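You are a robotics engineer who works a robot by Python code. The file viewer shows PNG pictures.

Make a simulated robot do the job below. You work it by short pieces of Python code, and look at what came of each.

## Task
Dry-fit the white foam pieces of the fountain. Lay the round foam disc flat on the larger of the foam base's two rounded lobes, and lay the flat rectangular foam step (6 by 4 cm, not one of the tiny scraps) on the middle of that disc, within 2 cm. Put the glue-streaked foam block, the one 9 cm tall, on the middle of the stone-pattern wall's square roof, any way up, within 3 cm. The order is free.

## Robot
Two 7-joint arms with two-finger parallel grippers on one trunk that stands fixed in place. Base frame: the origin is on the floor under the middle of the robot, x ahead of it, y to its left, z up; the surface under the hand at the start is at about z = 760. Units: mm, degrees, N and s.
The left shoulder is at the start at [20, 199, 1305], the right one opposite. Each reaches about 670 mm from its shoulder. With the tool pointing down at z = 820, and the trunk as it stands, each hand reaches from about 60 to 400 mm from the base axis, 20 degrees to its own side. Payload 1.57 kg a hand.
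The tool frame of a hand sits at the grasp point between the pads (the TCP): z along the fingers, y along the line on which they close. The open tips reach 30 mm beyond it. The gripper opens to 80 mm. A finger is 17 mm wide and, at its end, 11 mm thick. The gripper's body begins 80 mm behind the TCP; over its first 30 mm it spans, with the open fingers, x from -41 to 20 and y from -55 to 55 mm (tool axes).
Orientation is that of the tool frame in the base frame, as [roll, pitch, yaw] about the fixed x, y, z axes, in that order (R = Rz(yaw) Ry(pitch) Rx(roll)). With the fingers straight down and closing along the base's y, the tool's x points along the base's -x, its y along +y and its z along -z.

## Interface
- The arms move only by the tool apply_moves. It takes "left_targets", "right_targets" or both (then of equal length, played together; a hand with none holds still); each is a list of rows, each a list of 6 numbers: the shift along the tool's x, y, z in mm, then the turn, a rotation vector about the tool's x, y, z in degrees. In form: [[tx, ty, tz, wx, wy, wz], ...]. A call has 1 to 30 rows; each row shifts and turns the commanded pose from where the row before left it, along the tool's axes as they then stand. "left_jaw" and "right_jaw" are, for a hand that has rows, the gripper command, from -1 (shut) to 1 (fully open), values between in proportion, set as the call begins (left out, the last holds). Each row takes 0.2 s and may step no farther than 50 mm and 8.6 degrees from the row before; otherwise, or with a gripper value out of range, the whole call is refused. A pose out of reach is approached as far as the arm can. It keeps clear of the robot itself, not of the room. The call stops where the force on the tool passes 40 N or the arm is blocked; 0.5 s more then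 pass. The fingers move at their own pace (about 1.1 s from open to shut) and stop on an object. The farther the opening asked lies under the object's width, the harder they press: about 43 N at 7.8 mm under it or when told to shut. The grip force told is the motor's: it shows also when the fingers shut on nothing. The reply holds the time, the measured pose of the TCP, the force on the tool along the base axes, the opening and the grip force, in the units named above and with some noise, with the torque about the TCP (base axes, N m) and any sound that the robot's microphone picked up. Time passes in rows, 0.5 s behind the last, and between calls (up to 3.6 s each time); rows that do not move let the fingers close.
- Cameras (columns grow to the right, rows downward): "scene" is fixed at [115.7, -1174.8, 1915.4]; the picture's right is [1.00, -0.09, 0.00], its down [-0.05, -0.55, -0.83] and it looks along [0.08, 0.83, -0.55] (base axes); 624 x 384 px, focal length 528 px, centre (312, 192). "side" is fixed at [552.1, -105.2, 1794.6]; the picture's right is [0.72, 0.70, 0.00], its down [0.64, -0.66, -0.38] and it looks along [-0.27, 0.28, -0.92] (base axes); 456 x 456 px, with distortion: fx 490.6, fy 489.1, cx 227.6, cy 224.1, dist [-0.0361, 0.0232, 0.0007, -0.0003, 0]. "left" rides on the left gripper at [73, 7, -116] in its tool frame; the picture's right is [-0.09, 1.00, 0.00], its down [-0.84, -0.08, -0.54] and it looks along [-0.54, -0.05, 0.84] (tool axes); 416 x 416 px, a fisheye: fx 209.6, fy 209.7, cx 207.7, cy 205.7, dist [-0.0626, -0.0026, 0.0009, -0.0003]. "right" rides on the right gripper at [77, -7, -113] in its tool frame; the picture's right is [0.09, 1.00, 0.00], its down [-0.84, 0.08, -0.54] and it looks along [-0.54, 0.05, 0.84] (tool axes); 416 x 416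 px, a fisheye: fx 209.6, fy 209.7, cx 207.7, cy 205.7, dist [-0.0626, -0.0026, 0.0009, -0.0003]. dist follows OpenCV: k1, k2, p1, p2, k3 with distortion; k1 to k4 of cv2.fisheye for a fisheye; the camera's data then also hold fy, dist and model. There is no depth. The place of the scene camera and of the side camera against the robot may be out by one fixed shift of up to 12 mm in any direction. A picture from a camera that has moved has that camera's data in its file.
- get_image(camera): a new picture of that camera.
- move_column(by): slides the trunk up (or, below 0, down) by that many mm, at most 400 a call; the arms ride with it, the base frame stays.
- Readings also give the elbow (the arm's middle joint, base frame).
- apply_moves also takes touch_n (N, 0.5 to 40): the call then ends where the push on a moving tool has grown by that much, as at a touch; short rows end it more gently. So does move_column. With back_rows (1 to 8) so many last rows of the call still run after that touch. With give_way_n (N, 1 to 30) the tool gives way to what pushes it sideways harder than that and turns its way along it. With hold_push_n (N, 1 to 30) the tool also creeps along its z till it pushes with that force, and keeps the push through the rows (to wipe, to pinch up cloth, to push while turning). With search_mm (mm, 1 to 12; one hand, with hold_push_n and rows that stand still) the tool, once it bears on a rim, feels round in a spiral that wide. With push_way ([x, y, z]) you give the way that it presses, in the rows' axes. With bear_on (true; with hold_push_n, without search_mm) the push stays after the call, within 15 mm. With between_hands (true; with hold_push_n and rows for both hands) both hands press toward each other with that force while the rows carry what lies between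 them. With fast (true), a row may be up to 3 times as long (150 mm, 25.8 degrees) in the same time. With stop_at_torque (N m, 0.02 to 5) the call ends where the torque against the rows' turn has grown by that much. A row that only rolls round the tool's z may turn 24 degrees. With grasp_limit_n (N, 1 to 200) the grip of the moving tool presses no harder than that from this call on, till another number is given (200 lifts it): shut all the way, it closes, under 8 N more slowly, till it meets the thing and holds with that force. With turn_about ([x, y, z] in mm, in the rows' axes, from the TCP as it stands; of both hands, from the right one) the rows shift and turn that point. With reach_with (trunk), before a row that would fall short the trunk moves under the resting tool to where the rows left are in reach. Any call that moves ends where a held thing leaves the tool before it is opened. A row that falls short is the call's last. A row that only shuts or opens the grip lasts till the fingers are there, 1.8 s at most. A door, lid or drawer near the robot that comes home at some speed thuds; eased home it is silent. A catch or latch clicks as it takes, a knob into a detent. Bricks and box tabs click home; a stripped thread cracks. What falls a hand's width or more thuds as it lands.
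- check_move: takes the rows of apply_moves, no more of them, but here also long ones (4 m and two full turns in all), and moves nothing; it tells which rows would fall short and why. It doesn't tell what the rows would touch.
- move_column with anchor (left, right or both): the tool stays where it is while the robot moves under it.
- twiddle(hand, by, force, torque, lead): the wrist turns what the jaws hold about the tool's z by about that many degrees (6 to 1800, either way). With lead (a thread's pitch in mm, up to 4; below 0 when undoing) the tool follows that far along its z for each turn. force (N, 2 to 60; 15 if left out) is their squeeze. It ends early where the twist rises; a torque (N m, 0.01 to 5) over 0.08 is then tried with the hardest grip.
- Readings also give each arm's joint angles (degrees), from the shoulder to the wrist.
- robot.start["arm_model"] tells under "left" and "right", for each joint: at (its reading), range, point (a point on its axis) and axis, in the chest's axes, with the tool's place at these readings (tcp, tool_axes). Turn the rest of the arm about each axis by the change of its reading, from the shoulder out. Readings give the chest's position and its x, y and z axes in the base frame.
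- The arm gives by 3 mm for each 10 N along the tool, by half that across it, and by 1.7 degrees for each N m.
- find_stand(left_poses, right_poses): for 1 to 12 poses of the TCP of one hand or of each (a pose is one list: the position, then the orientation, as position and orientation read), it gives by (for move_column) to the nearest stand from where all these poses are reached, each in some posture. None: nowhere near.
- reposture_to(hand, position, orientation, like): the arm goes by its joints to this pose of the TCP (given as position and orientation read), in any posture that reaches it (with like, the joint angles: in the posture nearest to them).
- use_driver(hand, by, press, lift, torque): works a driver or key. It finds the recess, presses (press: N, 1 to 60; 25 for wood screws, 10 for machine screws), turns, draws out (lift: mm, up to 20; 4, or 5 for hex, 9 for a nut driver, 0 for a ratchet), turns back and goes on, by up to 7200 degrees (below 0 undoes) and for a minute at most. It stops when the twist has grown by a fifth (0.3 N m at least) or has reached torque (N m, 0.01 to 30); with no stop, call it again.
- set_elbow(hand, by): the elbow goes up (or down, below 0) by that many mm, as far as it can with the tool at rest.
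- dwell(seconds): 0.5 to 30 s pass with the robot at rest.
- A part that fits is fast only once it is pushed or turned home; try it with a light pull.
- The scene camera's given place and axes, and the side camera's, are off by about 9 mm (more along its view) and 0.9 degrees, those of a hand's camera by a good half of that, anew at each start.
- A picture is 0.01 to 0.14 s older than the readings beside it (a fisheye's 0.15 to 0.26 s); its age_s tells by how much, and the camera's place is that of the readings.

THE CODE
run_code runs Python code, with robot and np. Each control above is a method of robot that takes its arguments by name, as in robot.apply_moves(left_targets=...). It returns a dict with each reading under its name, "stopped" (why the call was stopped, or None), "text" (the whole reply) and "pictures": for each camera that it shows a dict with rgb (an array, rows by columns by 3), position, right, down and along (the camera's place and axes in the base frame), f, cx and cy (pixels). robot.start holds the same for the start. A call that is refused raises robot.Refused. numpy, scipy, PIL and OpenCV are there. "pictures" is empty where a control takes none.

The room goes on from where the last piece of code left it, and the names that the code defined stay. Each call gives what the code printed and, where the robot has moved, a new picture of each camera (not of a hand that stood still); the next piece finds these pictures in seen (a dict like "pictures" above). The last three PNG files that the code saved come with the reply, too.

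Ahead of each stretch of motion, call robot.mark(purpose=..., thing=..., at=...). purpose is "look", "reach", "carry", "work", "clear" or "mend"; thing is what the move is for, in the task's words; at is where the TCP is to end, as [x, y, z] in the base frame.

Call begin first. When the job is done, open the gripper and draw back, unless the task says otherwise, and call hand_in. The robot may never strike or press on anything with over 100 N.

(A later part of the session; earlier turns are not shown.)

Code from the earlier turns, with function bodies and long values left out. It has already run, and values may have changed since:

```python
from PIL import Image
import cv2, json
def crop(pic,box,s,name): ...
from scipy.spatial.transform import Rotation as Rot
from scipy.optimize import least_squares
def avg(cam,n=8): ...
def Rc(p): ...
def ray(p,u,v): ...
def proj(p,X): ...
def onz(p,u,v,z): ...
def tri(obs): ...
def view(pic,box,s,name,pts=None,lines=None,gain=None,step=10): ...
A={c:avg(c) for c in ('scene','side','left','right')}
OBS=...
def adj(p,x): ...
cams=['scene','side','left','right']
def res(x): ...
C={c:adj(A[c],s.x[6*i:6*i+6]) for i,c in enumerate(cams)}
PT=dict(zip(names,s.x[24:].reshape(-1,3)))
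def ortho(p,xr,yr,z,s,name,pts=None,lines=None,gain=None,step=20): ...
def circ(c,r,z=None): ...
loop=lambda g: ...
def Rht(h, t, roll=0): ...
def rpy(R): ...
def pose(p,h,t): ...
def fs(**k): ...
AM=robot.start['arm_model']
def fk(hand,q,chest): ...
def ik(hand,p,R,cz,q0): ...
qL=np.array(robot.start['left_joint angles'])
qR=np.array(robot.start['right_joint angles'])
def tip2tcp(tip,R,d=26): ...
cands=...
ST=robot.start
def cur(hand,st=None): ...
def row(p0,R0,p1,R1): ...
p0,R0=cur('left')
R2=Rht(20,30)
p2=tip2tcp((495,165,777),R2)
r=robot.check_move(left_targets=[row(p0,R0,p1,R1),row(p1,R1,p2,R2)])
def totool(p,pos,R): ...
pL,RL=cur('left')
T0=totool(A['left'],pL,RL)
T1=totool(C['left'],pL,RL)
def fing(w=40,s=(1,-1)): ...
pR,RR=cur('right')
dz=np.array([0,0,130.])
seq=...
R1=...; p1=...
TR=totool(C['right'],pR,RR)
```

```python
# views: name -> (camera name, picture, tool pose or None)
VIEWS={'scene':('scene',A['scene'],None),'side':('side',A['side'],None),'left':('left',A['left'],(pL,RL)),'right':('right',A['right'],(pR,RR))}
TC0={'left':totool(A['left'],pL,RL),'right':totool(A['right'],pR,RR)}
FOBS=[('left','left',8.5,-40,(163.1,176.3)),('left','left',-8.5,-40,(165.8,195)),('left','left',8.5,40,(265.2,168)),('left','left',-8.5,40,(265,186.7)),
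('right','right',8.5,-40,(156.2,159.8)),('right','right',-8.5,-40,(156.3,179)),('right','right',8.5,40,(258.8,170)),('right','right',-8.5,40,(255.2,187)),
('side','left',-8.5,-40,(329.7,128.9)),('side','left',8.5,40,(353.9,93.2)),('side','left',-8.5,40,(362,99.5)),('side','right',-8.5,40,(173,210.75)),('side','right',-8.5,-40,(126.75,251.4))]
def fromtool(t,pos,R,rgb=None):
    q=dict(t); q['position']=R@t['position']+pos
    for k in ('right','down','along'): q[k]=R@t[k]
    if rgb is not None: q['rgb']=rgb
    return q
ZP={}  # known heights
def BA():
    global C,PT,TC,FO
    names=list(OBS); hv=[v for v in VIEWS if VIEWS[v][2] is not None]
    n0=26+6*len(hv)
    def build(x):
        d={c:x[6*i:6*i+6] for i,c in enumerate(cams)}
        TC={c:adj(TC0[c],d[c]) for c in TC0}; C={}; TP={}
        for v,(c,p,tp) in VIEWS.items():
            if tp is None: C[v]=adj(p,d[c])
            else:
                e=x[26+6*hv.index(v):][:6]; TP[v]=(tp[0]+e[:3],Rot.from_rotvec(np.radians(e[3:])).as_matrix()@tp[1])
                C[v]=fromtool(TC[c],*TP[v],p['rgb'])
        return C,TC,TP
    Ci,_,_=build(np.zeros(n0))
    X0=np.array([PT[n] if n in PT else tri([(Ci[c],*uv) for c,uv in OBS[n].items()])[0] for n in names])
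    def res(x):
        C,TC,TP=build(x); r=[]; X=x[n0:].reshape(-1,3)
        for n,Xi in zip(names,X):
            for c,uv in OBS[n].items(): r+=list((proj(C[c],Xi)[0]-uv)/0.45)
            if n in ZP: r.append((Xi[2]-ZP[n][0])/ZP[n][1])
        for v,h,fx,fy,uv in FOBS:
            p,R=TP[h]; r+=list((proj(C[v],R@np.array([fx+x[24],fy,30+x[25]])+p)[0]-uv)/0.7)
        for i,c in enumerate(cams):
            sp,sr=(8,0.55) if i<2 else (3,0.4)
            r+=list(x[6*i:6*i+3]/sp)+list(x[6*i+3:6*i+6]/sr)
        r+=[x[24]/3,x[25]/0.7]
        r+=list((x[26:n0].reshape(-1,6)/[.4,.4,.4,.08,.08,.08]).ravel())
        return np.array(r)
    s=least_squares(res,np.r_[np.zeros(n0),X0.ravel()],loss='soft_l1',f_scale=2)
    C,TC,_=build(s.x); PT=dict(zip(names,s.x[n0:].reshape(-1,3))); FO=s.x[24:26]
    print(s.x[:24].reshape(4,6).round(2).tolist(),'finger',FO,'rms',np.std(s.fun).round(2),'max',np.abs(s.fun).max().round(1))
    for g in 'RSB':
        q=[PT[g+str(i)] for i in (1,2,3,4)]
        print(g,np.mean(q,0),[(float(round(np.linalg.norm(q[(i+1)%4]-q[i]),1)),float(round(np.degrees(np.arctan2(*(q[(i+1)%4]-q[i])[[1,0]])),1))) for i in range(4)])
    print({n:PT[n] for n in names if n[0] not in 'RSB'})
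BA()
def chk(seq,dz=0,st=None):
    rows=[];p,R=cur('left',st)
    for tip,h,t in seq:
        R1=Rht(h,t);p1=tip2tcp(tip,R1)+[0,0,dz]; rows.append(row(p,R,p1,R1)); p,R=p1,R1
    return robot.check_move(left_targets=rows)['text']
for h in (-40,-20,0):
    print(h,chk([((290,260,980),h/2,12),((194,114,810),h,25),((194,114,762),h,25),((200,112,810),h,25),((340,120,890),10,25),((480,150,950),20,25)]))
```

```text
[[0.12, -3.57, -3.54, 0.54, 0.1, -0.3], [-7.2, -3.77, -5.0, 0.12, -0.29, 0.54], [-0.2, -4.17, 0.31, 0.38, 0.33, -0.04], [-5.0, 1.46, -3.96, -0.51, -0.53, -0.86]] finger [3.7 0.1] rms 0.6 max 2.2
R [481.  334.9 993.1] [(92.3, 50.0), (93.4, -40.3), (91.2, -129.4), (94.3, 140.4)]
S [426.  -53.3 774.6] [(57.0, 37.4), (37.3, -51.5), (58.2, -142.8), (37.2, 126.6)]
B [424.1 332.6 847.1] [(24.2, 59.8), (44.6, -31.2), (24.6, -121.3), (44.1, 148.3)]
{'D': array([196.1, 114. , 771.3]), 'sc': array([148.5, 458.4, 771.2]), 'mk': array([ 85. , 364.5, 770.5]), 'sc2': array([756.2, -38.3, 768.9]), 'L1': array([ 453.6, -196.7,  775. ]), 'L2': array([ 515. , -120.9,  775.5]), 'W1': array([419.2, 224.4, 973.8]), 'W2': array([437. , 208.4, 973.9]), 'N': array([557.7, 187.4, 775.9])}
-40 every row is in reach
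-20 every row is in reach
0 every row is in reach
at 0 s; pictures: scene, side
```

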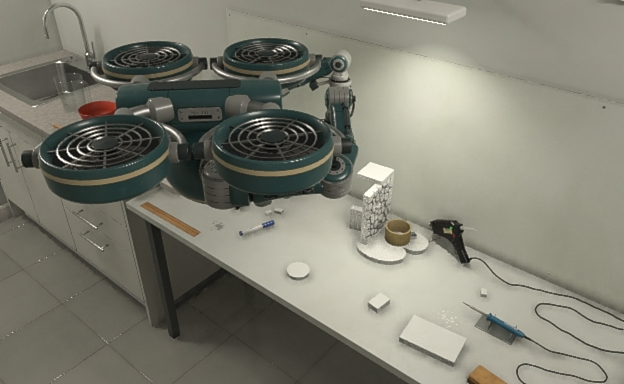

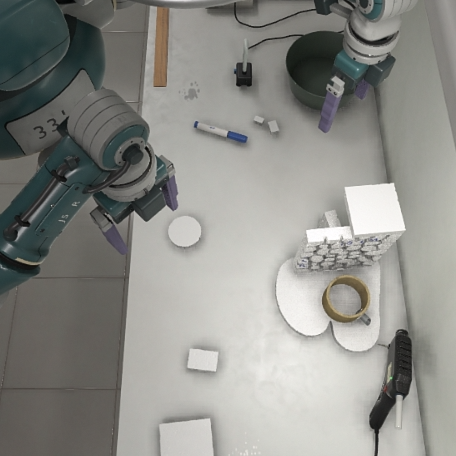

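```python
from scipy.interpolate import PchipInterpolator, CubicSpline
from scipy.spatial.transform import RotationSpline
def path(wps,hand='left',v=36,w=6.5,ease=True,nmin=2):
    p0,R0=cur(hand); Ps=[p0]+[np.array(p,float) for p,_ in wps]; Rs=[R0]+[R for _,R in wps]
    d=[max(np.linalg.norm(Ps[i+1]-Ps[i])/v,np.degrees(Rot.from_matrix(Rs[i].T@Rs[i+1]).magnitude())/w,1e-3) for i in range(len(wps))]
    s=np.r_[0,np.cumsum(d)]
    fp=PchipInterpolator(s,np.array(Ps)); fr=PchipInterpolator(s,np.array([Rot.from_matrix(R0.T@R).as_rotvec() for R in Rs]))
    n=max(nmin,int(np.ceil(s[-1]+(1.6 if ease else 0))))
    while True:
        wt=np.ones(n)
        if ease and n>=4: wt[[0,-1]]=0.4; wt[[1,-2]]=0.8
        ss=np.cumsum(wt)/wt.sum()*s[-1]
        poses=[(p0,R0)]+[(fp(x),R0@Rot.from_rotvec(fr(x)).as_matrix()) for x in ss]
        rows=[row(*poses[i],*poses[i+1]) for i in range(n)]; a=np.array(rows)
        if np.linalg.norm(a[:,:3],axis=1).max()<49 and np.linalg.norm(a[:,3:],axis=1).max()<8.4: return rows,poses
        n+=1
def show(r):
    print({k:r[k] for k in ('stopped','clock','left_position','left_orientation','left_wrist_force','left_width','left_gripper_force','left_joint angles','left_elbow','chest position') if k in r})
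    ex=[l for l in r['text'].split('\n') if not l.startswith(('clock','left_','right_','trunk','chest'))]
    if ex: print(ex)
def go(wps,v=36,w=6.5,ease=True,nmin=2,**k):
    global ST
    rows,poses=path(wps,v=v,w=w,ease=ease,nmin=nmin)
    c=robot.check_move(left_targets=rows)['text']
    if 'every row' not in c: print('NOT MOVED',c); return None
    r=robot.apply_moves(left_targets=rows,**k); ST={**ST,**r}; show(r)
    p,R=cur('left'); print('rows',len(rows),'err',p-wps[-1][0],np.degrees(Rot.from_matrix(R@wps[-1][1].T).as_rotvec()))
    return r
def hd(h): return np.array([np.cos(np.radians(h)),np.sin(np.radians(h)),0])
def snap(name,n=6):
    p=avg('left',n); t=TC0['left']
    R=Rc(p)@np.linalg.inv(Rc(t)); R=Rot.from_matrix(R).as_matrix(); pos=p['position']-R@t['position']
    VIEWS[name]=('left',p,(pos,R)); C[name]=fromtool(TC['left'],pos,R,p['rgb'])
    print(name,pos,np.array(rpy(R))); return C[name]
TILT=28; HD=-15
Rd=Rht(HD,TILT); gd=np.r_[PT['D'][:2],794]-6*hd(HD)
robot.mark(purpose='reach',thing='round foam disc',at=[float(x) for x in gd])
r=go([((265,235,975),Rht(-8,15)),(gd+[0,0,42]-8*hd(HD),Rd)])
if r:
    snap('v1'); view(C['v1'],(100,70,330,270),4,'a.png',lines=[circ(PT['D'],36)])
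```

```text
{'stopped': None, 'clock': 3.4, 'left_position': [181.7, 118.7, 837.1], 'left_orientation': [179.8, 27.8, 165.0], 'left_wrist_force': [0.7, 0.5, -0.1], 'left_width': 79.8, 'left_gripper_force': 0.0, 'left_joint angles': [9.4, 43.2, -85.3, 114.6, -15.4, -64.3, 78.2], 'left_elbow': [54.6, 342.9, 1113.2], 'chest position': [-0.0, 0.0, 1304.4]}
["left joints allow a turn about the tool's z of: [300.0, -190.0]"]
rows 14 err [-0.9  1.1  1.1] [0.2 0.1 0.1]
v1 [182.9 118.4 839.5] [180.   27.9 165.1]
at 3 s; pictures: scene, left, side, a.png
```

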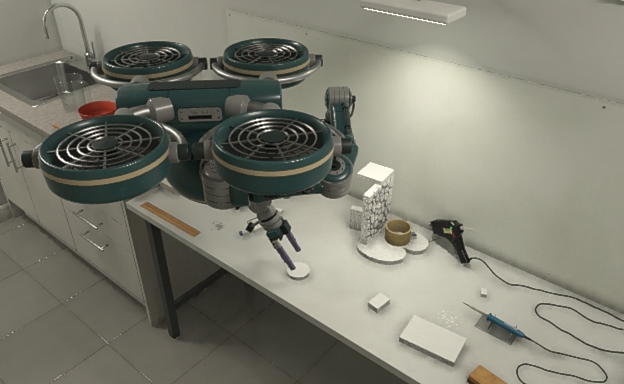

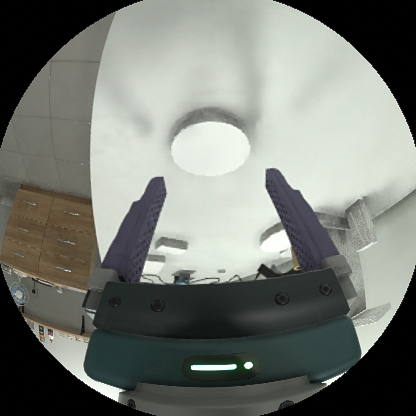

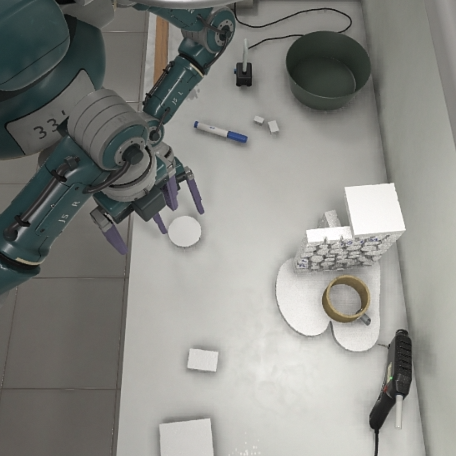

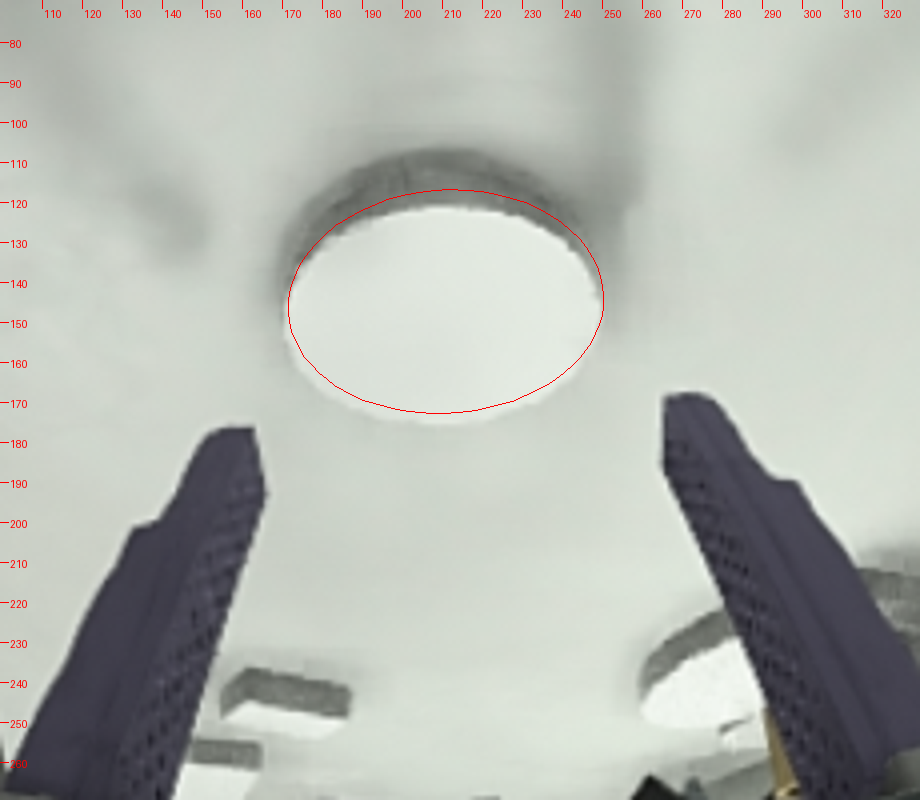

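```python
from scipy.ndimage import map_coordinates, gaussian_filter
def edgepts(p,P3,N3,rng=6,sign=-1,thr=3):
    g=gaussian_filter(p['rgb'].astype(float).mean(2),0.6); out=[]
    ts=np.linspace(-rng,rng,61)
    for X,n in zip(P3,N3):
        uv=proj(p,X+ts[:,None]*n); val=map_coordinates(g,[uv[:,1],uv[:,0]],order=3)
        dl=np.linalg.norm(np.gradient(uv,axis=0),axis=1); d=sign*np.gradient(val)/dl; i=d.argmax()
        if d[i]>thr and 0<i<60: out.append(uv[i])
    return np.array(out)
def fitcirc(p,uv,z,r=None):
    Q=np.array([onz(p,*q,z)[:2] for q in uv])
    s=least_squares(lambda x:np.linalg.norm(Q-x[:2],axis=1)-(r or x[2]),np.r_[Q.mean(0),36],loss='soft_l1',f_scale=.4)
    return s.x,np.std(s.fun)
c3=circ(PT['D']+[3,-1,0],36); n3=(c3-c3[:-1].mean(0))/36
uvd=edgepts(C['v1'],c3,n3)
for z in (769,772,775): print(z,fitcirc(C['v1'],uvd,z),[fitcirc(C[c],edgepts(C[c],circ(PT['D'],36),n3),z)[0] for c in ('side','left','right')])
print(onz(C['v1'],210,120.7,772),[onz(C['v1'],210,106,z) for z in (757,760,762)])
view(C['v1'],(130,220,200,280),12,'a.png',step=5,pts=[PT[k] for k in ('S1','S2','S3','S4','L2')])
view(C['v1'],(250,185,400,345),7,'b.png',pts=[PT[k] for k in ('B1','B2','B3','B4','R1','R2','R4','W1','W2','N')])
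sd=adj(avg('side'),np.zeros(6)); S1={**C['side'],'rgb':sd['rgb']}; sc={**C['scene'],'rgb':avg('scene')['rgb']}
def fing(w=40):
    L=[]
    for sg in (1,-1):
        L.append([[8.5+FO[0],sg*w,z] for z in np.linspace(-60,30,10)]+[[-8.5+FO[0],sg*w,z] for z in np.linspace(30,-60,10)])
    return L
pp,RR_=VIEWS['v1'][2]
view(S1,(140,160,220,255),7,'c1.png',lines=[np.array(l)@RR_.T+pp for l in fing()])
view(sc,(250,195,330,290),7,'c2.png',lines=[np.array(l)@RR_.T+pp for l in fing()])
import os
def join(fs,name):
    ims=[Image.open(f).copy() for f in fs]; W=Image.new('RGB',(sum(i.width for i in ims),max(i.height for i in ims))); x=0
    for i in ims: W.paste(i,(x,0)); x+=i.width
    for f in fs: os.remove(f)
    W.save(name)
join(['c1.png','c2.png'],'c.png')
```

```text
769 (array([202.2, 111. ,  37.1]), np.float64(0.4294169473210873)) [array([195.3, 114.7,  36.8]), array([195.8, 112.4,  36.9]), array([196.8, 114.3,  36.7])]
772 (array([199.3, 111.8,  36.3]), np.float64(0.42012207679017227)) [array([196.3, 114. ,  36.7]), array([196.3, 113.8,  36.6]), array([197. , 113.6,  36.5])]
775 (array([196.3, 112.7,  35.5]), np.float64(0.41082722902360735)) [array([197.3, 113.3,  36.6]), array([196.7, 115.2,  36.4]), array([197.1, 112.9,  36.3])]
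[164.9 123.7 772. ] [array([160.4, 126.1, 757. ]), array([158.5, 126.6, 760. ]), array([157.3, 126.9, 762. ])]
at 3 s; pictures: a.png, b.png, c.png
```

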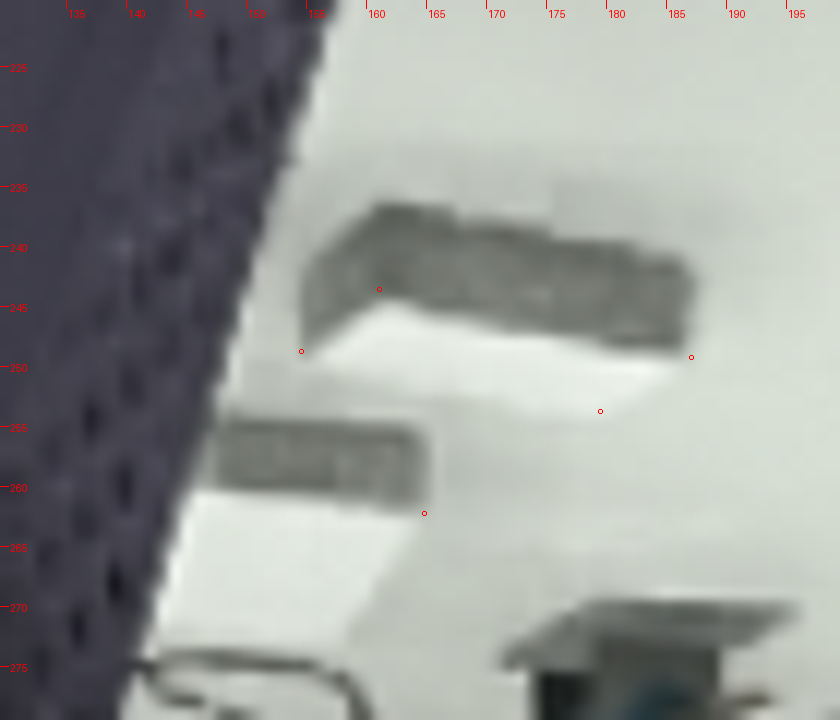

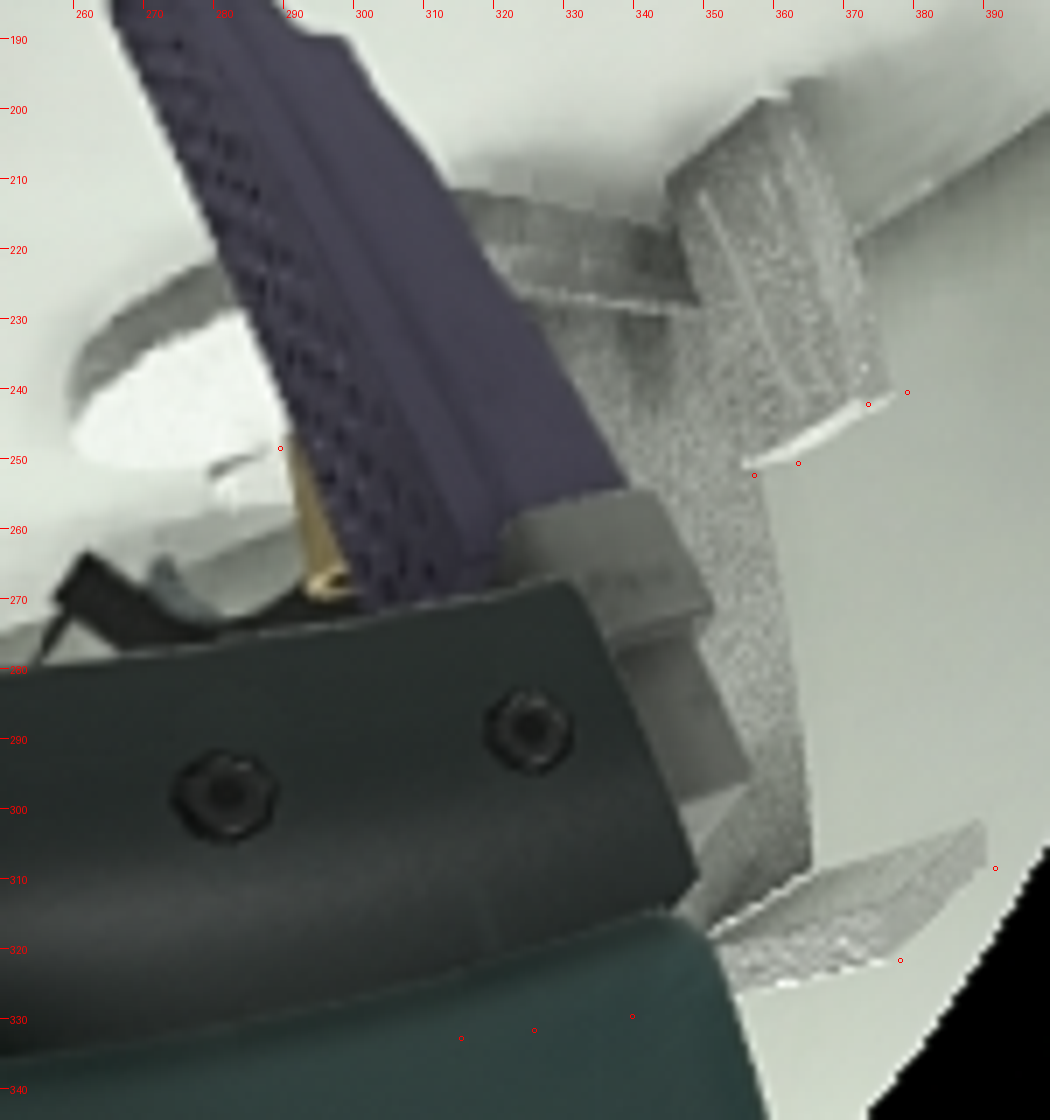

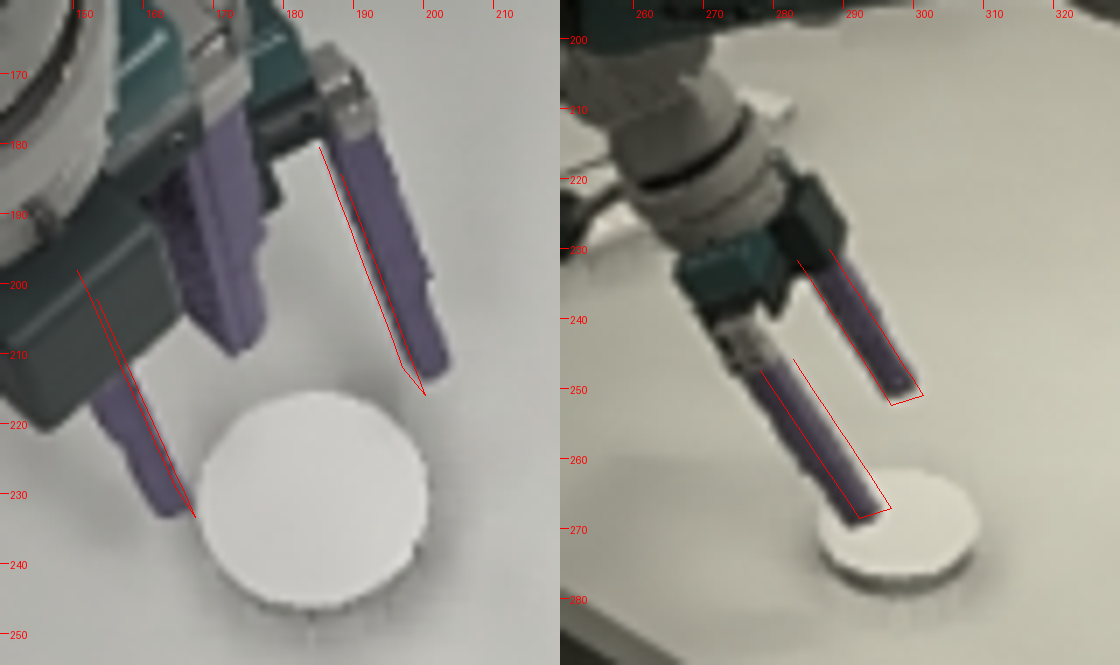

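```python
OBS['S1']['v1']=(161.7,244.5);OBS['S2']['v1']=(186.6,249.3);OBS['S3']['v1']=(179.3,254.3);OBS['S4']['v1']=(154.5,249.3)
OBS['L2']['v1']=(164.7,262.4);OBS['B4']['v1']=(355.3,251);OBS['B2']['v1']=(377,240.8);OBS['R1']['v1']=(377.5,321.8);OBS['R2']['v1']=(390.6,308.2)
OBS['D']['v1']=tuple(proj(C['v1'],[199.3,111.8,772])[0])
FOBS+=[('scene','v1',8.5,40,(296.5,251.5)),('scene','v1',-8.5,40,(300.7,250)),('scene','v1',-8.5,-40,(295.3,267.7)),('side','v1',-8.5,40,(199.5,214.2)),('side','v1',-8.5,-40,(166,232.7))]
import inspect
def BA(sp_=1.5,sr_=0.15):
    global C,PT,TC,FO,TP
    names=list(OBS); hv=[v for v in VIEWS if VIEWS[v][2] is not None]
    n0=26+6*len(hv)
    def build(x):
        d={c:x[6*i:6*i+6] for i,c in enumerate(cams)}
        TC={c:adj(TC0[c],d[c]) for c in TC0}; C={}; TP={}
        for v,(c,p,tp) in VIEWS.items():
            if tp is None: C[v]=adj(p,d[c])
            else:
                e=x[26+6*hv.index(v):][:6]; TP[v]=(tp[0]+e[:3],Rot.from_rotvec(np.radians(e[3:])).as_matrix()@tp[1])
                C[v]=fromtool(TC[c],*TP[v],p['rgb'])
        return C,TC,TP
    Ci,_,_=build(np.zeros(n0))
    X0=np.array([PT[n] if n in PT else tri([(Ci[c],*uv) for c,uv in OBS[n].items()])[0] for n in names])
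    def res(x):
        C,TC,TP=build(x); r=[]; X=x[n0:].reshape(-1,3)
        for n,Xi in zip(names,X):
            for c,uv in OBS[n].items(): r+=list((proj(C[c],Xi)[0]-uv)/(0.2 if n=='D' else 0.45))
            if n in ZP: r.append((Xi[2]-ZP[n][0])/ZP[n][1])
        for v,h,fx,fy,uv in FOBS:
            p,R=TP[h]; r+=list((proj(C[v],R@np.array([fx+x[24],fy,30+x[25]])+p)[0]-uv)/0.7)
        for i,c in enumerate(cams):
            sp,sr=(8,0.55) if i<2 else (3,0.4)
            r+=list(x[6*i:6*i+3]/sp)+list(x[6*i+3:6*i+6]/sr)
        r+=[x[24]/3,x[25]/0.7]
        r+=list((x[26:n0].reshape(-1,6)/([sp_]*3+[sr_]*3)).ravel())
        return np.array(r)
    s=least_squares(res,np.r_[np.zeros(n0),X0.ravel()],loss='soft_l1',f_scale=2)
    C,TC,TP=build(s.x); PT=dict(zip(names,s.x[n0:].reshape(-1,3))); FO=s.x[24:26]
    print(s.x[:24].reshape(4,6).round(2).tolist(),'finger',FO,'rms',np.std(s.fun).round(2),'max',np.abs(s.fun).max().round(1))
    print(dict(zip(hv,s.x[26:n0].reshape(-1,6))))
    for g in 'RSB':
        q=[PT[g+str(i)] for i in (1,2,3,4)]
        print(g,np.mean(q,0),[(float(round(np.linalg.norm(q[(i+1)%4]-q[i]),1)),float(round(np.degrees(np.arctan2(*(q[(i+1)%4]-q[i])[[1,0]])),1))) for i in range(4)])
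    print({n:PT[n] for n in names if n[0] not in 'RSB'})
BA()
zD=PT['D'][2]; cD,_=fitcirc(C['v1'],uvd,zD); print(cD,TP['v1'][0])
c=np.r_[cD[:2],zD]
view(C['v1'],(155,90,265,185),9,'a.png',gain=(80,240))
view(C['v1'],(155,90,265,185),9,'b.png',lines=[circ(c,cD[2]),circ(c,cD[2],zD-12),circ(c,cD[2],zD-20)],gain=(80,240))
view(C['scene'],(280,255,315,285),25,'c.png',lines=[circ(c,cD[2]),circ(c,cD[2],zD-12),circ(c,cD[2],zD-20)])
```

```text
[[-0.84, 1.35, -6.0, 0.47, -0.06, -0.34], [-8.59, -0.26, -5.66, -0.15, -0.43, 0.44], [-0.67, -3.84, 0.24, 0.45, 0.21, 0.01], [-5.81, 2.6, -3.72, -0.18, -0.59, -0.66]] finger [ 2.8 -0. ] rms 0.61 max 2.0
{'left': array([ 1.3, -1.7, -1. , -0.1,  0.1,  0. ]), 'right': array([ 0.2,  1.2,  1. ,  0. , -0. ,  0.1]), 'v1': array([-1.1,  0.4,  0.4,  0.1, -0. ,  0. ])}
R [482.5 333.  993.3] [(92.2, 49.8), (93.0, -40.4), (90.8, -129.6), (94.0, 140.4)]
S [427.6 -54.7 776.5] [(56.3, 37.1), (37.2, -51.5), (58.1, -142.8), (37.3, 125.7)]
B [426.4 330.1 846.8] [(24.0, 59.0), (44.1, -31.1), (23.9, -119.4), (44.8, 149.1)]
{'D': array([198.9, 112.2, 773. ]), 'sc': array([151.9, 455.4, 771.3]), 'mk': array([ 88.5, 361.9, 771. ]), 'sc2': array([756.2, -40.8, 772.4]), 'L1': array([ 454.9, -197.7,  777.6]), 'L2': array([ 516.2, -122.2,  777.5]), 'W1': array([420.8, 222.8, 974.5]), 'W2': array([438.5, 207.1, 974.2]), 'N': array([559.2, 184.9, 777.7])}
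[198.9 112.2  36.4] [181.8 118.8 839.9]
at 3 s; pictures: a.png, b.png, c.png
```

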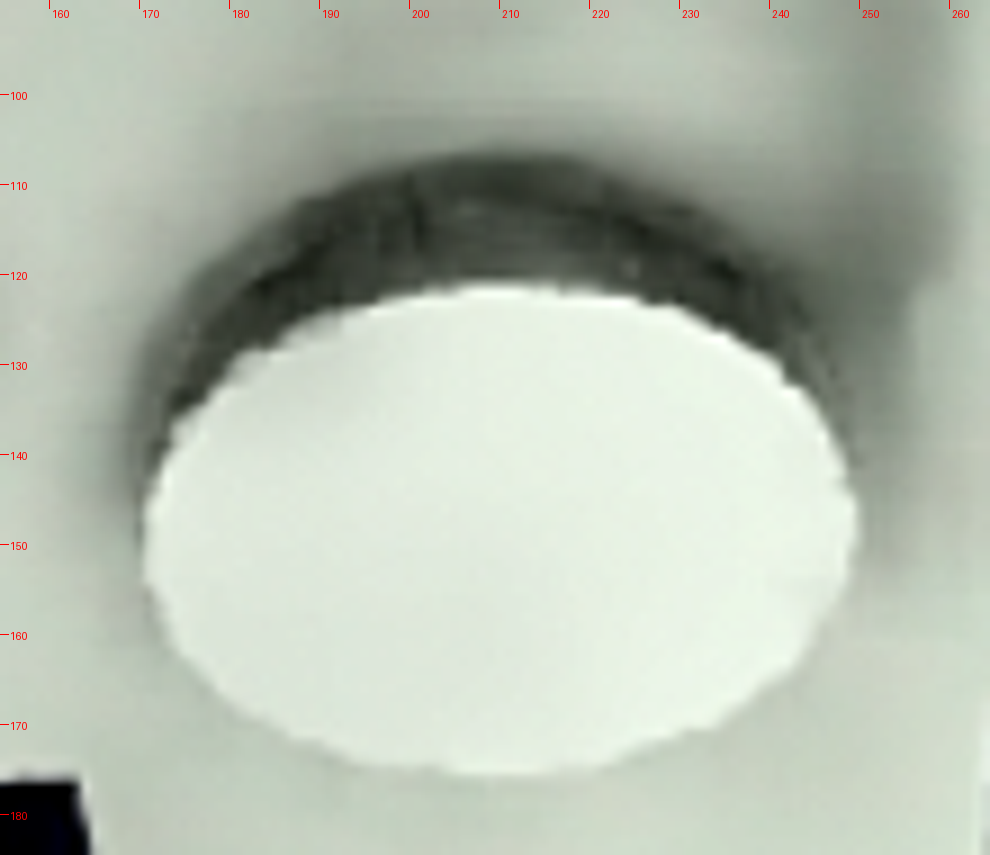

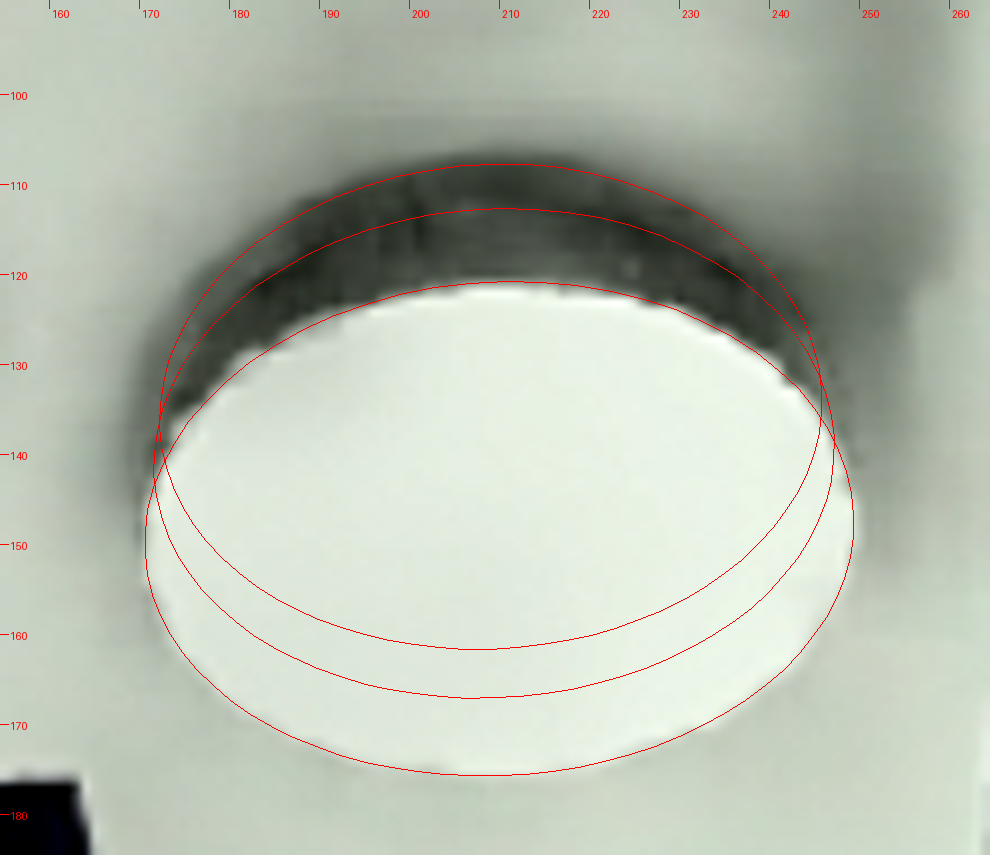

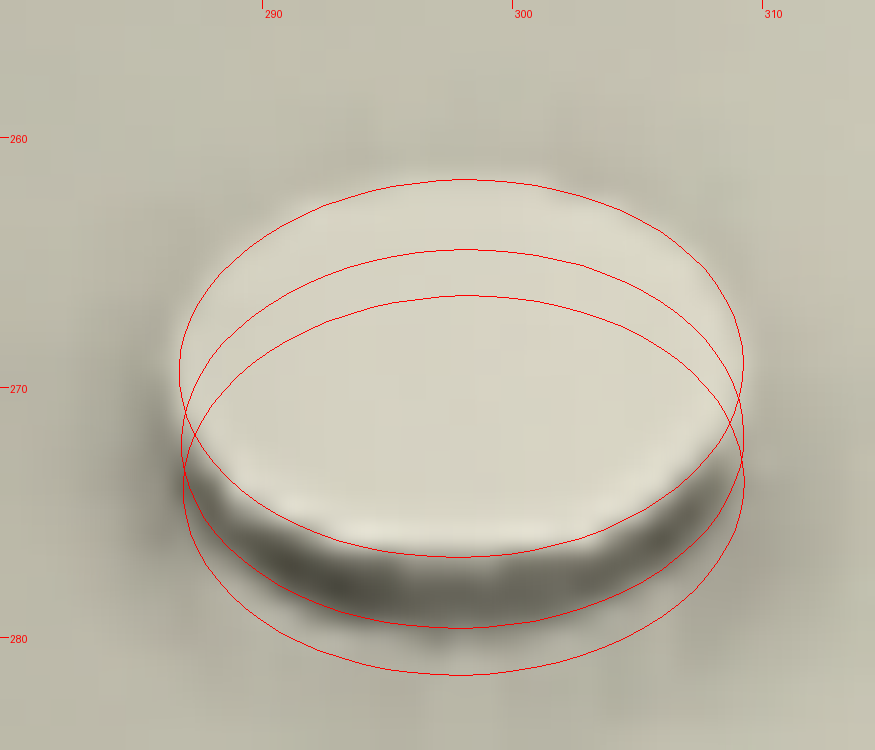

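```python
OFF=TP['v1'][0]-cur('left')[0]; print(OFF)
gd=np.r_[cD[:2],795]-6*hd(HD)-OFF
Rn=cur('left')[1]
robot.mark(purpose='reach',thing='round foam disc',at=[float(x) for x in gd])
r=go([(gd+[0,0,16]-2*hd(HD),Rn),(gd,Rn)],v=6,touch_n=4)
snap('v2'); view(C['v2'],(130,120,300,250),6,'a.png',lines=[circ(c,cD[2]),circ(c,cD[2],zD-12)])
sc={**C['scene'],'rgb':avg('scene')['rgb']}; view(sc,(270,235,325,290),14,'b.png')
```

```text
[0.1 0.1 2.8]
{'stopped': None, 'clock': 5.8, 'left_position': [193.7, 111.6, 790.7], 'left_orientation': [179.8, 27.8, 165.0], 'left_wrist_force': [-0.4, -0.6, 0.5], 'left_width': 79.8, 'left_gripper_force': 0.1, 'left_joint angles': [10.4, 35.8, -85.9, 97.6, -16.8, -55.0, 81.3], 'left_elbow': [60.0, 317.4, 1099.7], 'chest position': [-0.0, 0.0, 1304.2]}
["left joints allow a turn about the tool's z of: [300.0, -180.0]"]
rows 10 err [ 0.7 -2.1 -1.5] [0. 0. 0.]
v2 [194.2 112.4 791.3] [180.   27.9 165.1]
at 6 s; pictures: scene, left, side, a.png, b.png
```

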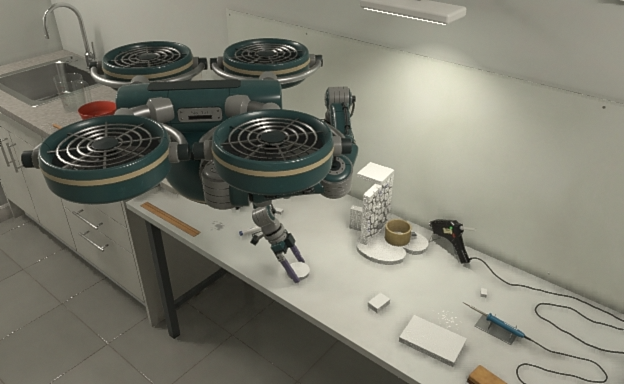

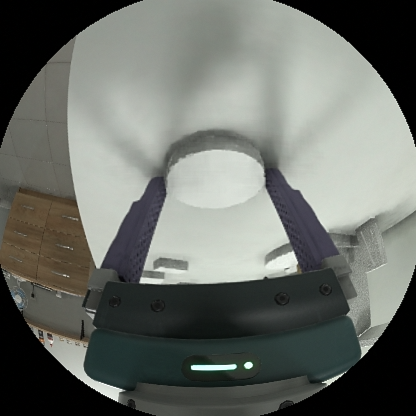

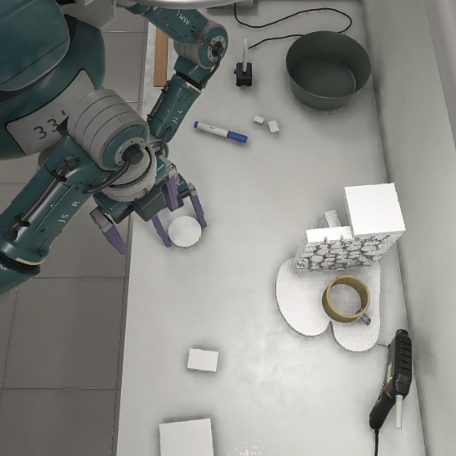

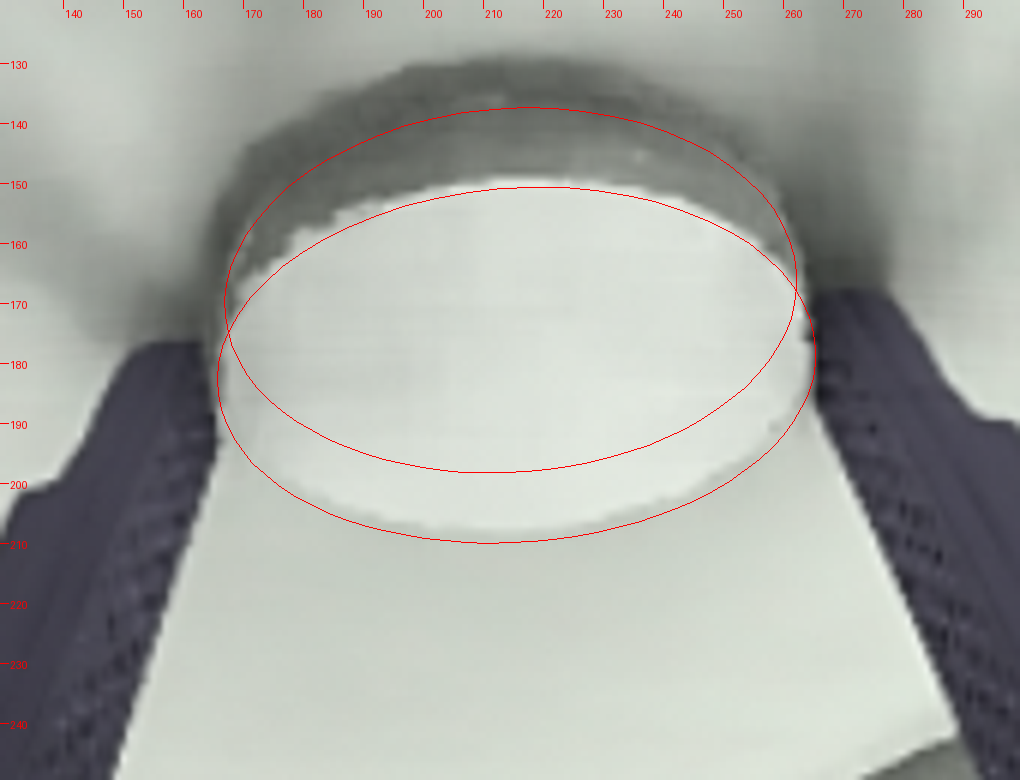

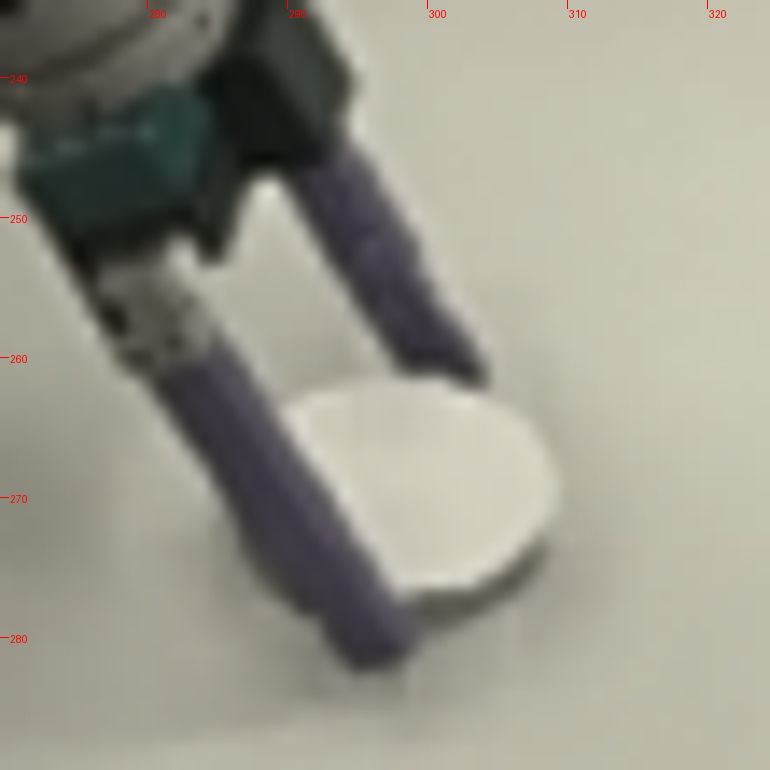

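```python
CMD=(np.array([193.4,111.9,791.0]),Rht(HD,TILT))
VIEWS['v2']=('left',VIEWS['v2'][1],CMD); VIEWS['v1']=('left',VIEWS['v1'][1],(np.array([182.1,117.2,836.2]),CMD[1]))
TC0r=dict(TC0['left']); TC0['left']={**TC0['left'],'position':np.array([73.3,7,-116.2])}
VIEWS['left']=('left',A['left'],(np.array([353.3,353.3,1169.]),RL))
def meas(hand='left'): return np.array(ST[hand+'_position']),Rot.from_euler('xyz',ST[hand+'_orientation'],degrees=True).as_matrix()
def cur(hand,st=None): return CMD if hand=='left' else meas(hand)
def go(wps,v=36,w=6.5,ease=True,nmin=2,**k):
    global ST,CMD
    rows,poses=path(wps,v=v,w=w,ease=ease,nmin=nmin)
    c=robot.check_move(left_targets=rows)['text']
    if 'every row' not in c: print('NOT MOVED',c); return None
    r=robot.apply_moves(left_targets=rows,**k); ST={**ST,**r}; show(r)
    p,R=meas(); print('rows',len(rows),'err',p-wps[-1][0],np.degrees(Rot.from_matrix(R@wps[-1][1].T).as_rotvec()))
    CMD=(np.array(wps[-1][0],float),wps[-1][1]) if r['stopped'] is None else meas()
    return r
def jaw(v,**k):
    global ST
    r=robot.apply_moves(left_targets=[[0]*6],left_jaw=v,**k); ST={**ST,**r}; show(r); return r
def snap(name,n=6):
    p=avg('left',n); VIEWS[name]=('left',p,CMD); C[name]=fromtool(TC['left'],*CMD,p['rgb']); return C[name]
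c3=circ(c,36.4); uv2=edgepts(C['v2'],c3,n3,rng=3); x2,_=fitcirc(C['v2'],uv2,zD); print(x2)
OBS['D']['v2']=tuple(proj(C['v2'],[x2[0],x2[1],zD])[0])
BA(0.8,0.15)
print(fitcirc(C['v2'],uv2,PT['D'][2]),fitcirc(C['v1'],uvd,PT['D'][2]))
r=jaw(-1,grasp_limit_n=10)
snap('v3'); view(C['v3'],(130,120,300,250),6,'a.png',lines=[circ(PT['D'],36.2)])
del VIEWS['v3']
```

```text
[196.7 112.5  35.8]
[[-0.28, -3.18, -3.68, 0.41, -0.22, -0.22], [-8.71, -0.66, -3.27, -0.19, -0.6, 0.57], [0.06, -4.93, -0.58, 0.37, 0.06, -0.12], [-6.42, 2.54, -3.86, -0.14, -0.71, -0.77]] finger [1.7 0. ] rms 0.64 max 2.1
{'left': array([ 0.6, -0.9, -0.9, -0.2,  0.1,  0. ]), 'right': array([-0.1,  0.2,  0.5,  0. , -0. ,  0.1]), 'v1': array([-0.3,  0.6,  0.7,  0.1, -0.1,  0.1]), 'v2': array([-0.1,  0.1, -0.2,  0. ,  0. ,  0. ])}
R [483.5 333.4 992.4] [(92.5, 49.9), (93.3, -40.3), (91.0, -129.5), (94.2, 140.6)]
S [430.  -55.9 774.9] [(56.5, 37.2), (37.3, -51.3), (58.3, -142.7), (37.4, 125.9)]
B [427.7 330.3 845.1] [(24.1, 59.0), (44.3, -30.9), (24.1, -119.0), (45.1, 149.2)]
{'D': array([200. , 111. , 770.6]), 'sc': array([152. , 455.5, 768.4]), 'mk': array([ 88.6, 361.4, 768.1]), 'sc2': array([759.6, -41.1, 771.5]), 'L1': array([ 457.7, -199.3,  776.2]), 'L2': array([ 519. , -123.4,  776.3]), 'W1': array([421.9, 222.6, 973.5]), 'W2': array([439.7, 207. , 973.2]), 'N': array([561.4, 184.9, 776.2])}
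(array([199.9, 111. ,  36.8]), np.float64(0.9331859672452456)) (array([200. , 111. ,  36.4]), np.float64(0.4094004271358643))
{'stopped': None, 'clock': 7.0, 'left_position': [193.5, 111.5, 790.7], 'left_orientation': [179.9, 27.8, 165.0], 'left_wrist_force': [-0.8, 0.3, -0.4], 'left_width': 73.0, 'left_gripper_force': 7.1, 'left_joint angles': [10.4, 35.9, -85.9, 97.6, -16.8, -55.0, 81.3], 'left_elbow': [59.4, 317.1, 1099.4], 'chest position': [-0.0, 0.0, 1304.2]}
["left joints allow a turn about the tool's z of: [300.0, -180.0]"]
at 7 s; pictures: scene, left, side, a.png
```

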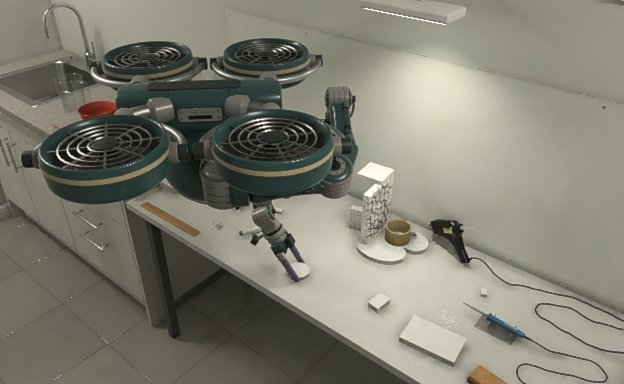

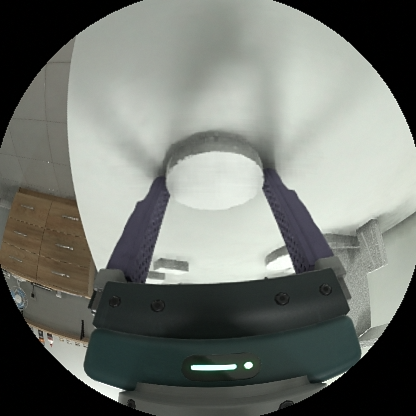

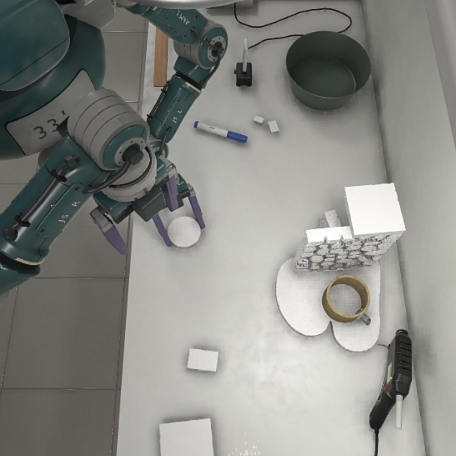

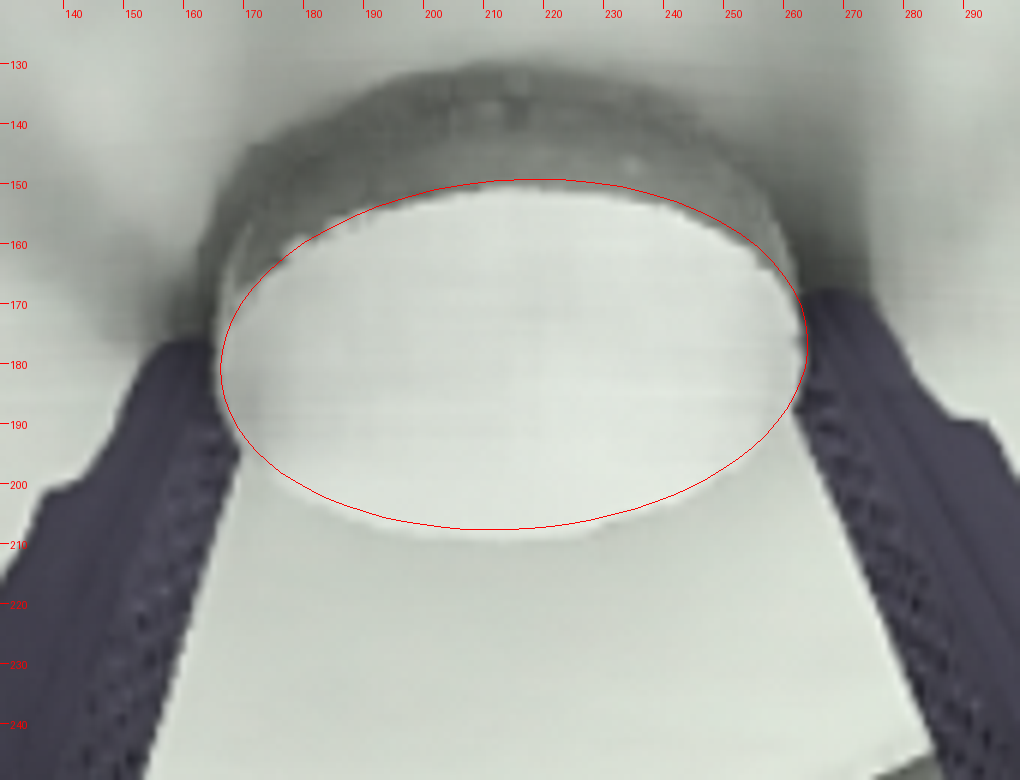

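```python
def onx(t,u,v,x):
    o,d=ray(t,u,v); return o+d*(x-o[0])/d[0]
for uv,x in [((299,190),10),((338,254),10),((346,256),13),((352,272),13),((357,296),11),((349,310),20),((361,350),22),((84,362),22),((86,291),13),((100,268),10),((133,201),10)]:
    print(uv,onx(TC['left'],*uv,x))
zb=775
lobe=np.array([onz(C['side'],265+x/6-.5,170+y/6-.5,zb) for x,y in [(160,528),(110,560),(80,610),(68,700),(76,780),(105,850),(150,915),(205,970),(270,993),(330,983),(370,950),(391,905)]])
print(cv2.fitEllipse(lobe[:,:2].astype(np.float32)))
ring=tri([(C['side'],347.5,295.7),(C['scene'],397.5,226.3)])[0]; print('ring',ring)
print([np.linalg.norm(onz(C['side'],*uv,ring[2])-ring) for uv in [(369.7,296),(325.5,295),(347,274.3)]])
def boxpts(x,y,z,st=4):
    g=[np.linspace(a,b,max(2,int((b-a)/st)+1)) for a,b in (x,y,z)]
    return np.array(np.meshgrid(*g)).reshape(3,-1).T
def gpts(w=80):
    h=w/2;L=[]
    for s in (1,-1):
        for b in [((-7,11),(h,h+11),(0,30)),((-7,11),(h,h+17),(-60,0)),((-10,14),(h,h+18),(-95,-60))]: L.append(boxpts(*b)*[1,s,1])
    L+=[boxpts((-20,22),(-55,55),(-125,-80)),boxpts((-45,-20),(-20,42),(-120,-80)),boxpts((20,92),(-14,28),(-140,-100),7)]
    t=np.linspace(0,2*np.pi,40)
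    for z in np.arange(-260,-124,6): rr=41 if z>-168 else 56; L.append(np.c_[rr*np.cos(t),rr*np.sin(t),np.full(40,z)])
    return np.vstack(L)
def wallframe():
    a=(PT['R3']-PT['W2'])[:2]; a/=np.linalg.norm(a); return PT['R4'][:2],a,np.array([-a[1],a[0]])
def dbox(Q,lo,hi): return np.linalg.norm(np.maximum(np.maximum(np.array(lo)-Q,Q-np.array(hi)),0),axis=1).min()
def clear(p,R,w=80,extra=None):
    G=gpts(w) if extra is None else extra
    Q=G@R.T+p; o,a,b=wallframe(); W=np.c_[(Q[:,:2]-o)@a,(Q[:,:2]-o)@b,Q[:,2]]
    dr=np.hypot(np.maximum(np.linalg.norm(Q[:,:2]-ring[:2],axis=1)-45,0),np.maximum(Q[:,2]-ring[2],0)).min()
    return np.array([dbox(W,(-80,0,770),(94,25,975)),dbox(W,(0,0,974),(94,95,994)),dr,Q[:,2].min()-759])
from scipy.interpolate import splprep,splev
tck,_=splprep(lobe[:,:2].T,s=2); LB=np.array(splev(np.linspace(0,1,300),tck)).T
for tg in [(495,166),(500,163),(505,161),(510,160)]:
    print(tg,'edge',(np.linalg.norm(LB-tg,axis=1).min()-36.5).round(1),'ring',(np.linalg.norm(ring[:2]-tg)-44.5-36.5).round(1))
    for h in (35,45,55):
        R=Rht(h,28); p=np.r_[tg,807]-7.5*hd(h); q,e,el,wr=ik('left',p,R,1140,qL)
        print('   ',h,clear(p,R),q.round(),round(e,1),wr)
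for rp in [(290,-190,1130),(290,-190,1100),(270,-200,1100)]:
    print(rp,robot.check_move(right_targets=[row(pR,RR,np.array(rp,float),RR)])['text'])
```

```text
(299, 190) [10.  54.4 -7. ]
(338, 254) [ 10.   53.4 -64.8]
(346, 256) [ 13.   54.5 -69.4]
(352, 272) [ 13.   53.3 -78.4]
(357, 296) [ 11.   51.9 -89. ]
(349, 310) [ 20.   39.5 -97. ]
(361, 350) [  22.    38.  -112.6]
(84, 362) [  22.   -37.1 -111.7]
(86, 291) [ 13.  -53.3 -79.5]
(100, 268) [ 10.  -53.6 -63.5]
(133, 201) [ 10.  -53.9  -4.9]
((486.65386962890625, 187.2044677734375), (111.95918273925781, 172.0843505859375), 59.32419967651367)
ring [552.7 234.  826.4]
[np.float64(45.25274250818992), np.float64(43.94195105810795), np.float64(43.870081030732614)]
(495, 166) edge 3.7 ring 8.2
    35 [ 8.  99.  30.6 16.3] [ 59.  14. -70.  59.  31. -79.  81.] 0.0 [408.1 105.2 992.4]
    45 [ 10.9 106.5  37.9  16.3] [ 62.   8. -72.  50.  32. -80.  88.] 0.0 [420.   91.  992.4]
    55 [ 12.  113.5  37.4  16.3] [ 66.   0. -75.  34.  36. -78.  94.] 0.0 [434.1  79.1 992.4]
(500, 163) edge 2.1 ring 7.5
    35 [12.6 99.7 27.2 16.3] [ 60.  12. -70.  56.  32. -78.  80.] 0.0 [413.1 102.2 992.4]
    45 [ 16.6 107.2  34.5  16.3] [ 63.   6. -73.  45.  33. -78.  87.] 0.0 [425.   88.  992.4]
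    55 [ 17.7 114.4  39.5  16.3] [ 68.  -4. -78.  24.  39. -74.  91.] 0.0 [439.1  76.1 992.4]
(505, 161) edge 1.1 ring 6.2
    35 [16.9 99.8 23.6 16.3] [ 61.  11. -71.  52.  32. -76.  79.] 0.0 [418.1 100.2 992.4]
    45 [ 21.5 107.4  30.9  16.3] [ 65.   4. -74.  40.  35. -76.  86.] 0.0 [430.   86.  992.4]
    55 [ 22.8 114.6  38.2  16.3] [ 70.  -9. -80.  13.  43. -70.  88.] 2.6 [441.3  75.1 993.1]
(510, 160) edge 0.8 ring 4.5
    35 [20.6 99.3 19.8 16.3] [ 62.   9. -72.  49.  33. -75.  78.] 0.0 [423.1  99.2 992.4]
    45 [ 25.7 107.   27.1  16.3] [ 66.   1. -75.  35.  36. -74.  85.] 0.0 [435.   85.  992.4]
    55 [ 27.2 114.3  34.4  16.3] [ 70.  -9. -80.  13.  43. -69.  87.] 6.7 [441.8  75.8 994. ]
(290, -190, 1130) every row is in reach
(290, -190, 1100) every row is in reach
(270, -200, 1100) every row is in reach
at 7 s; pictures: scene, side
```

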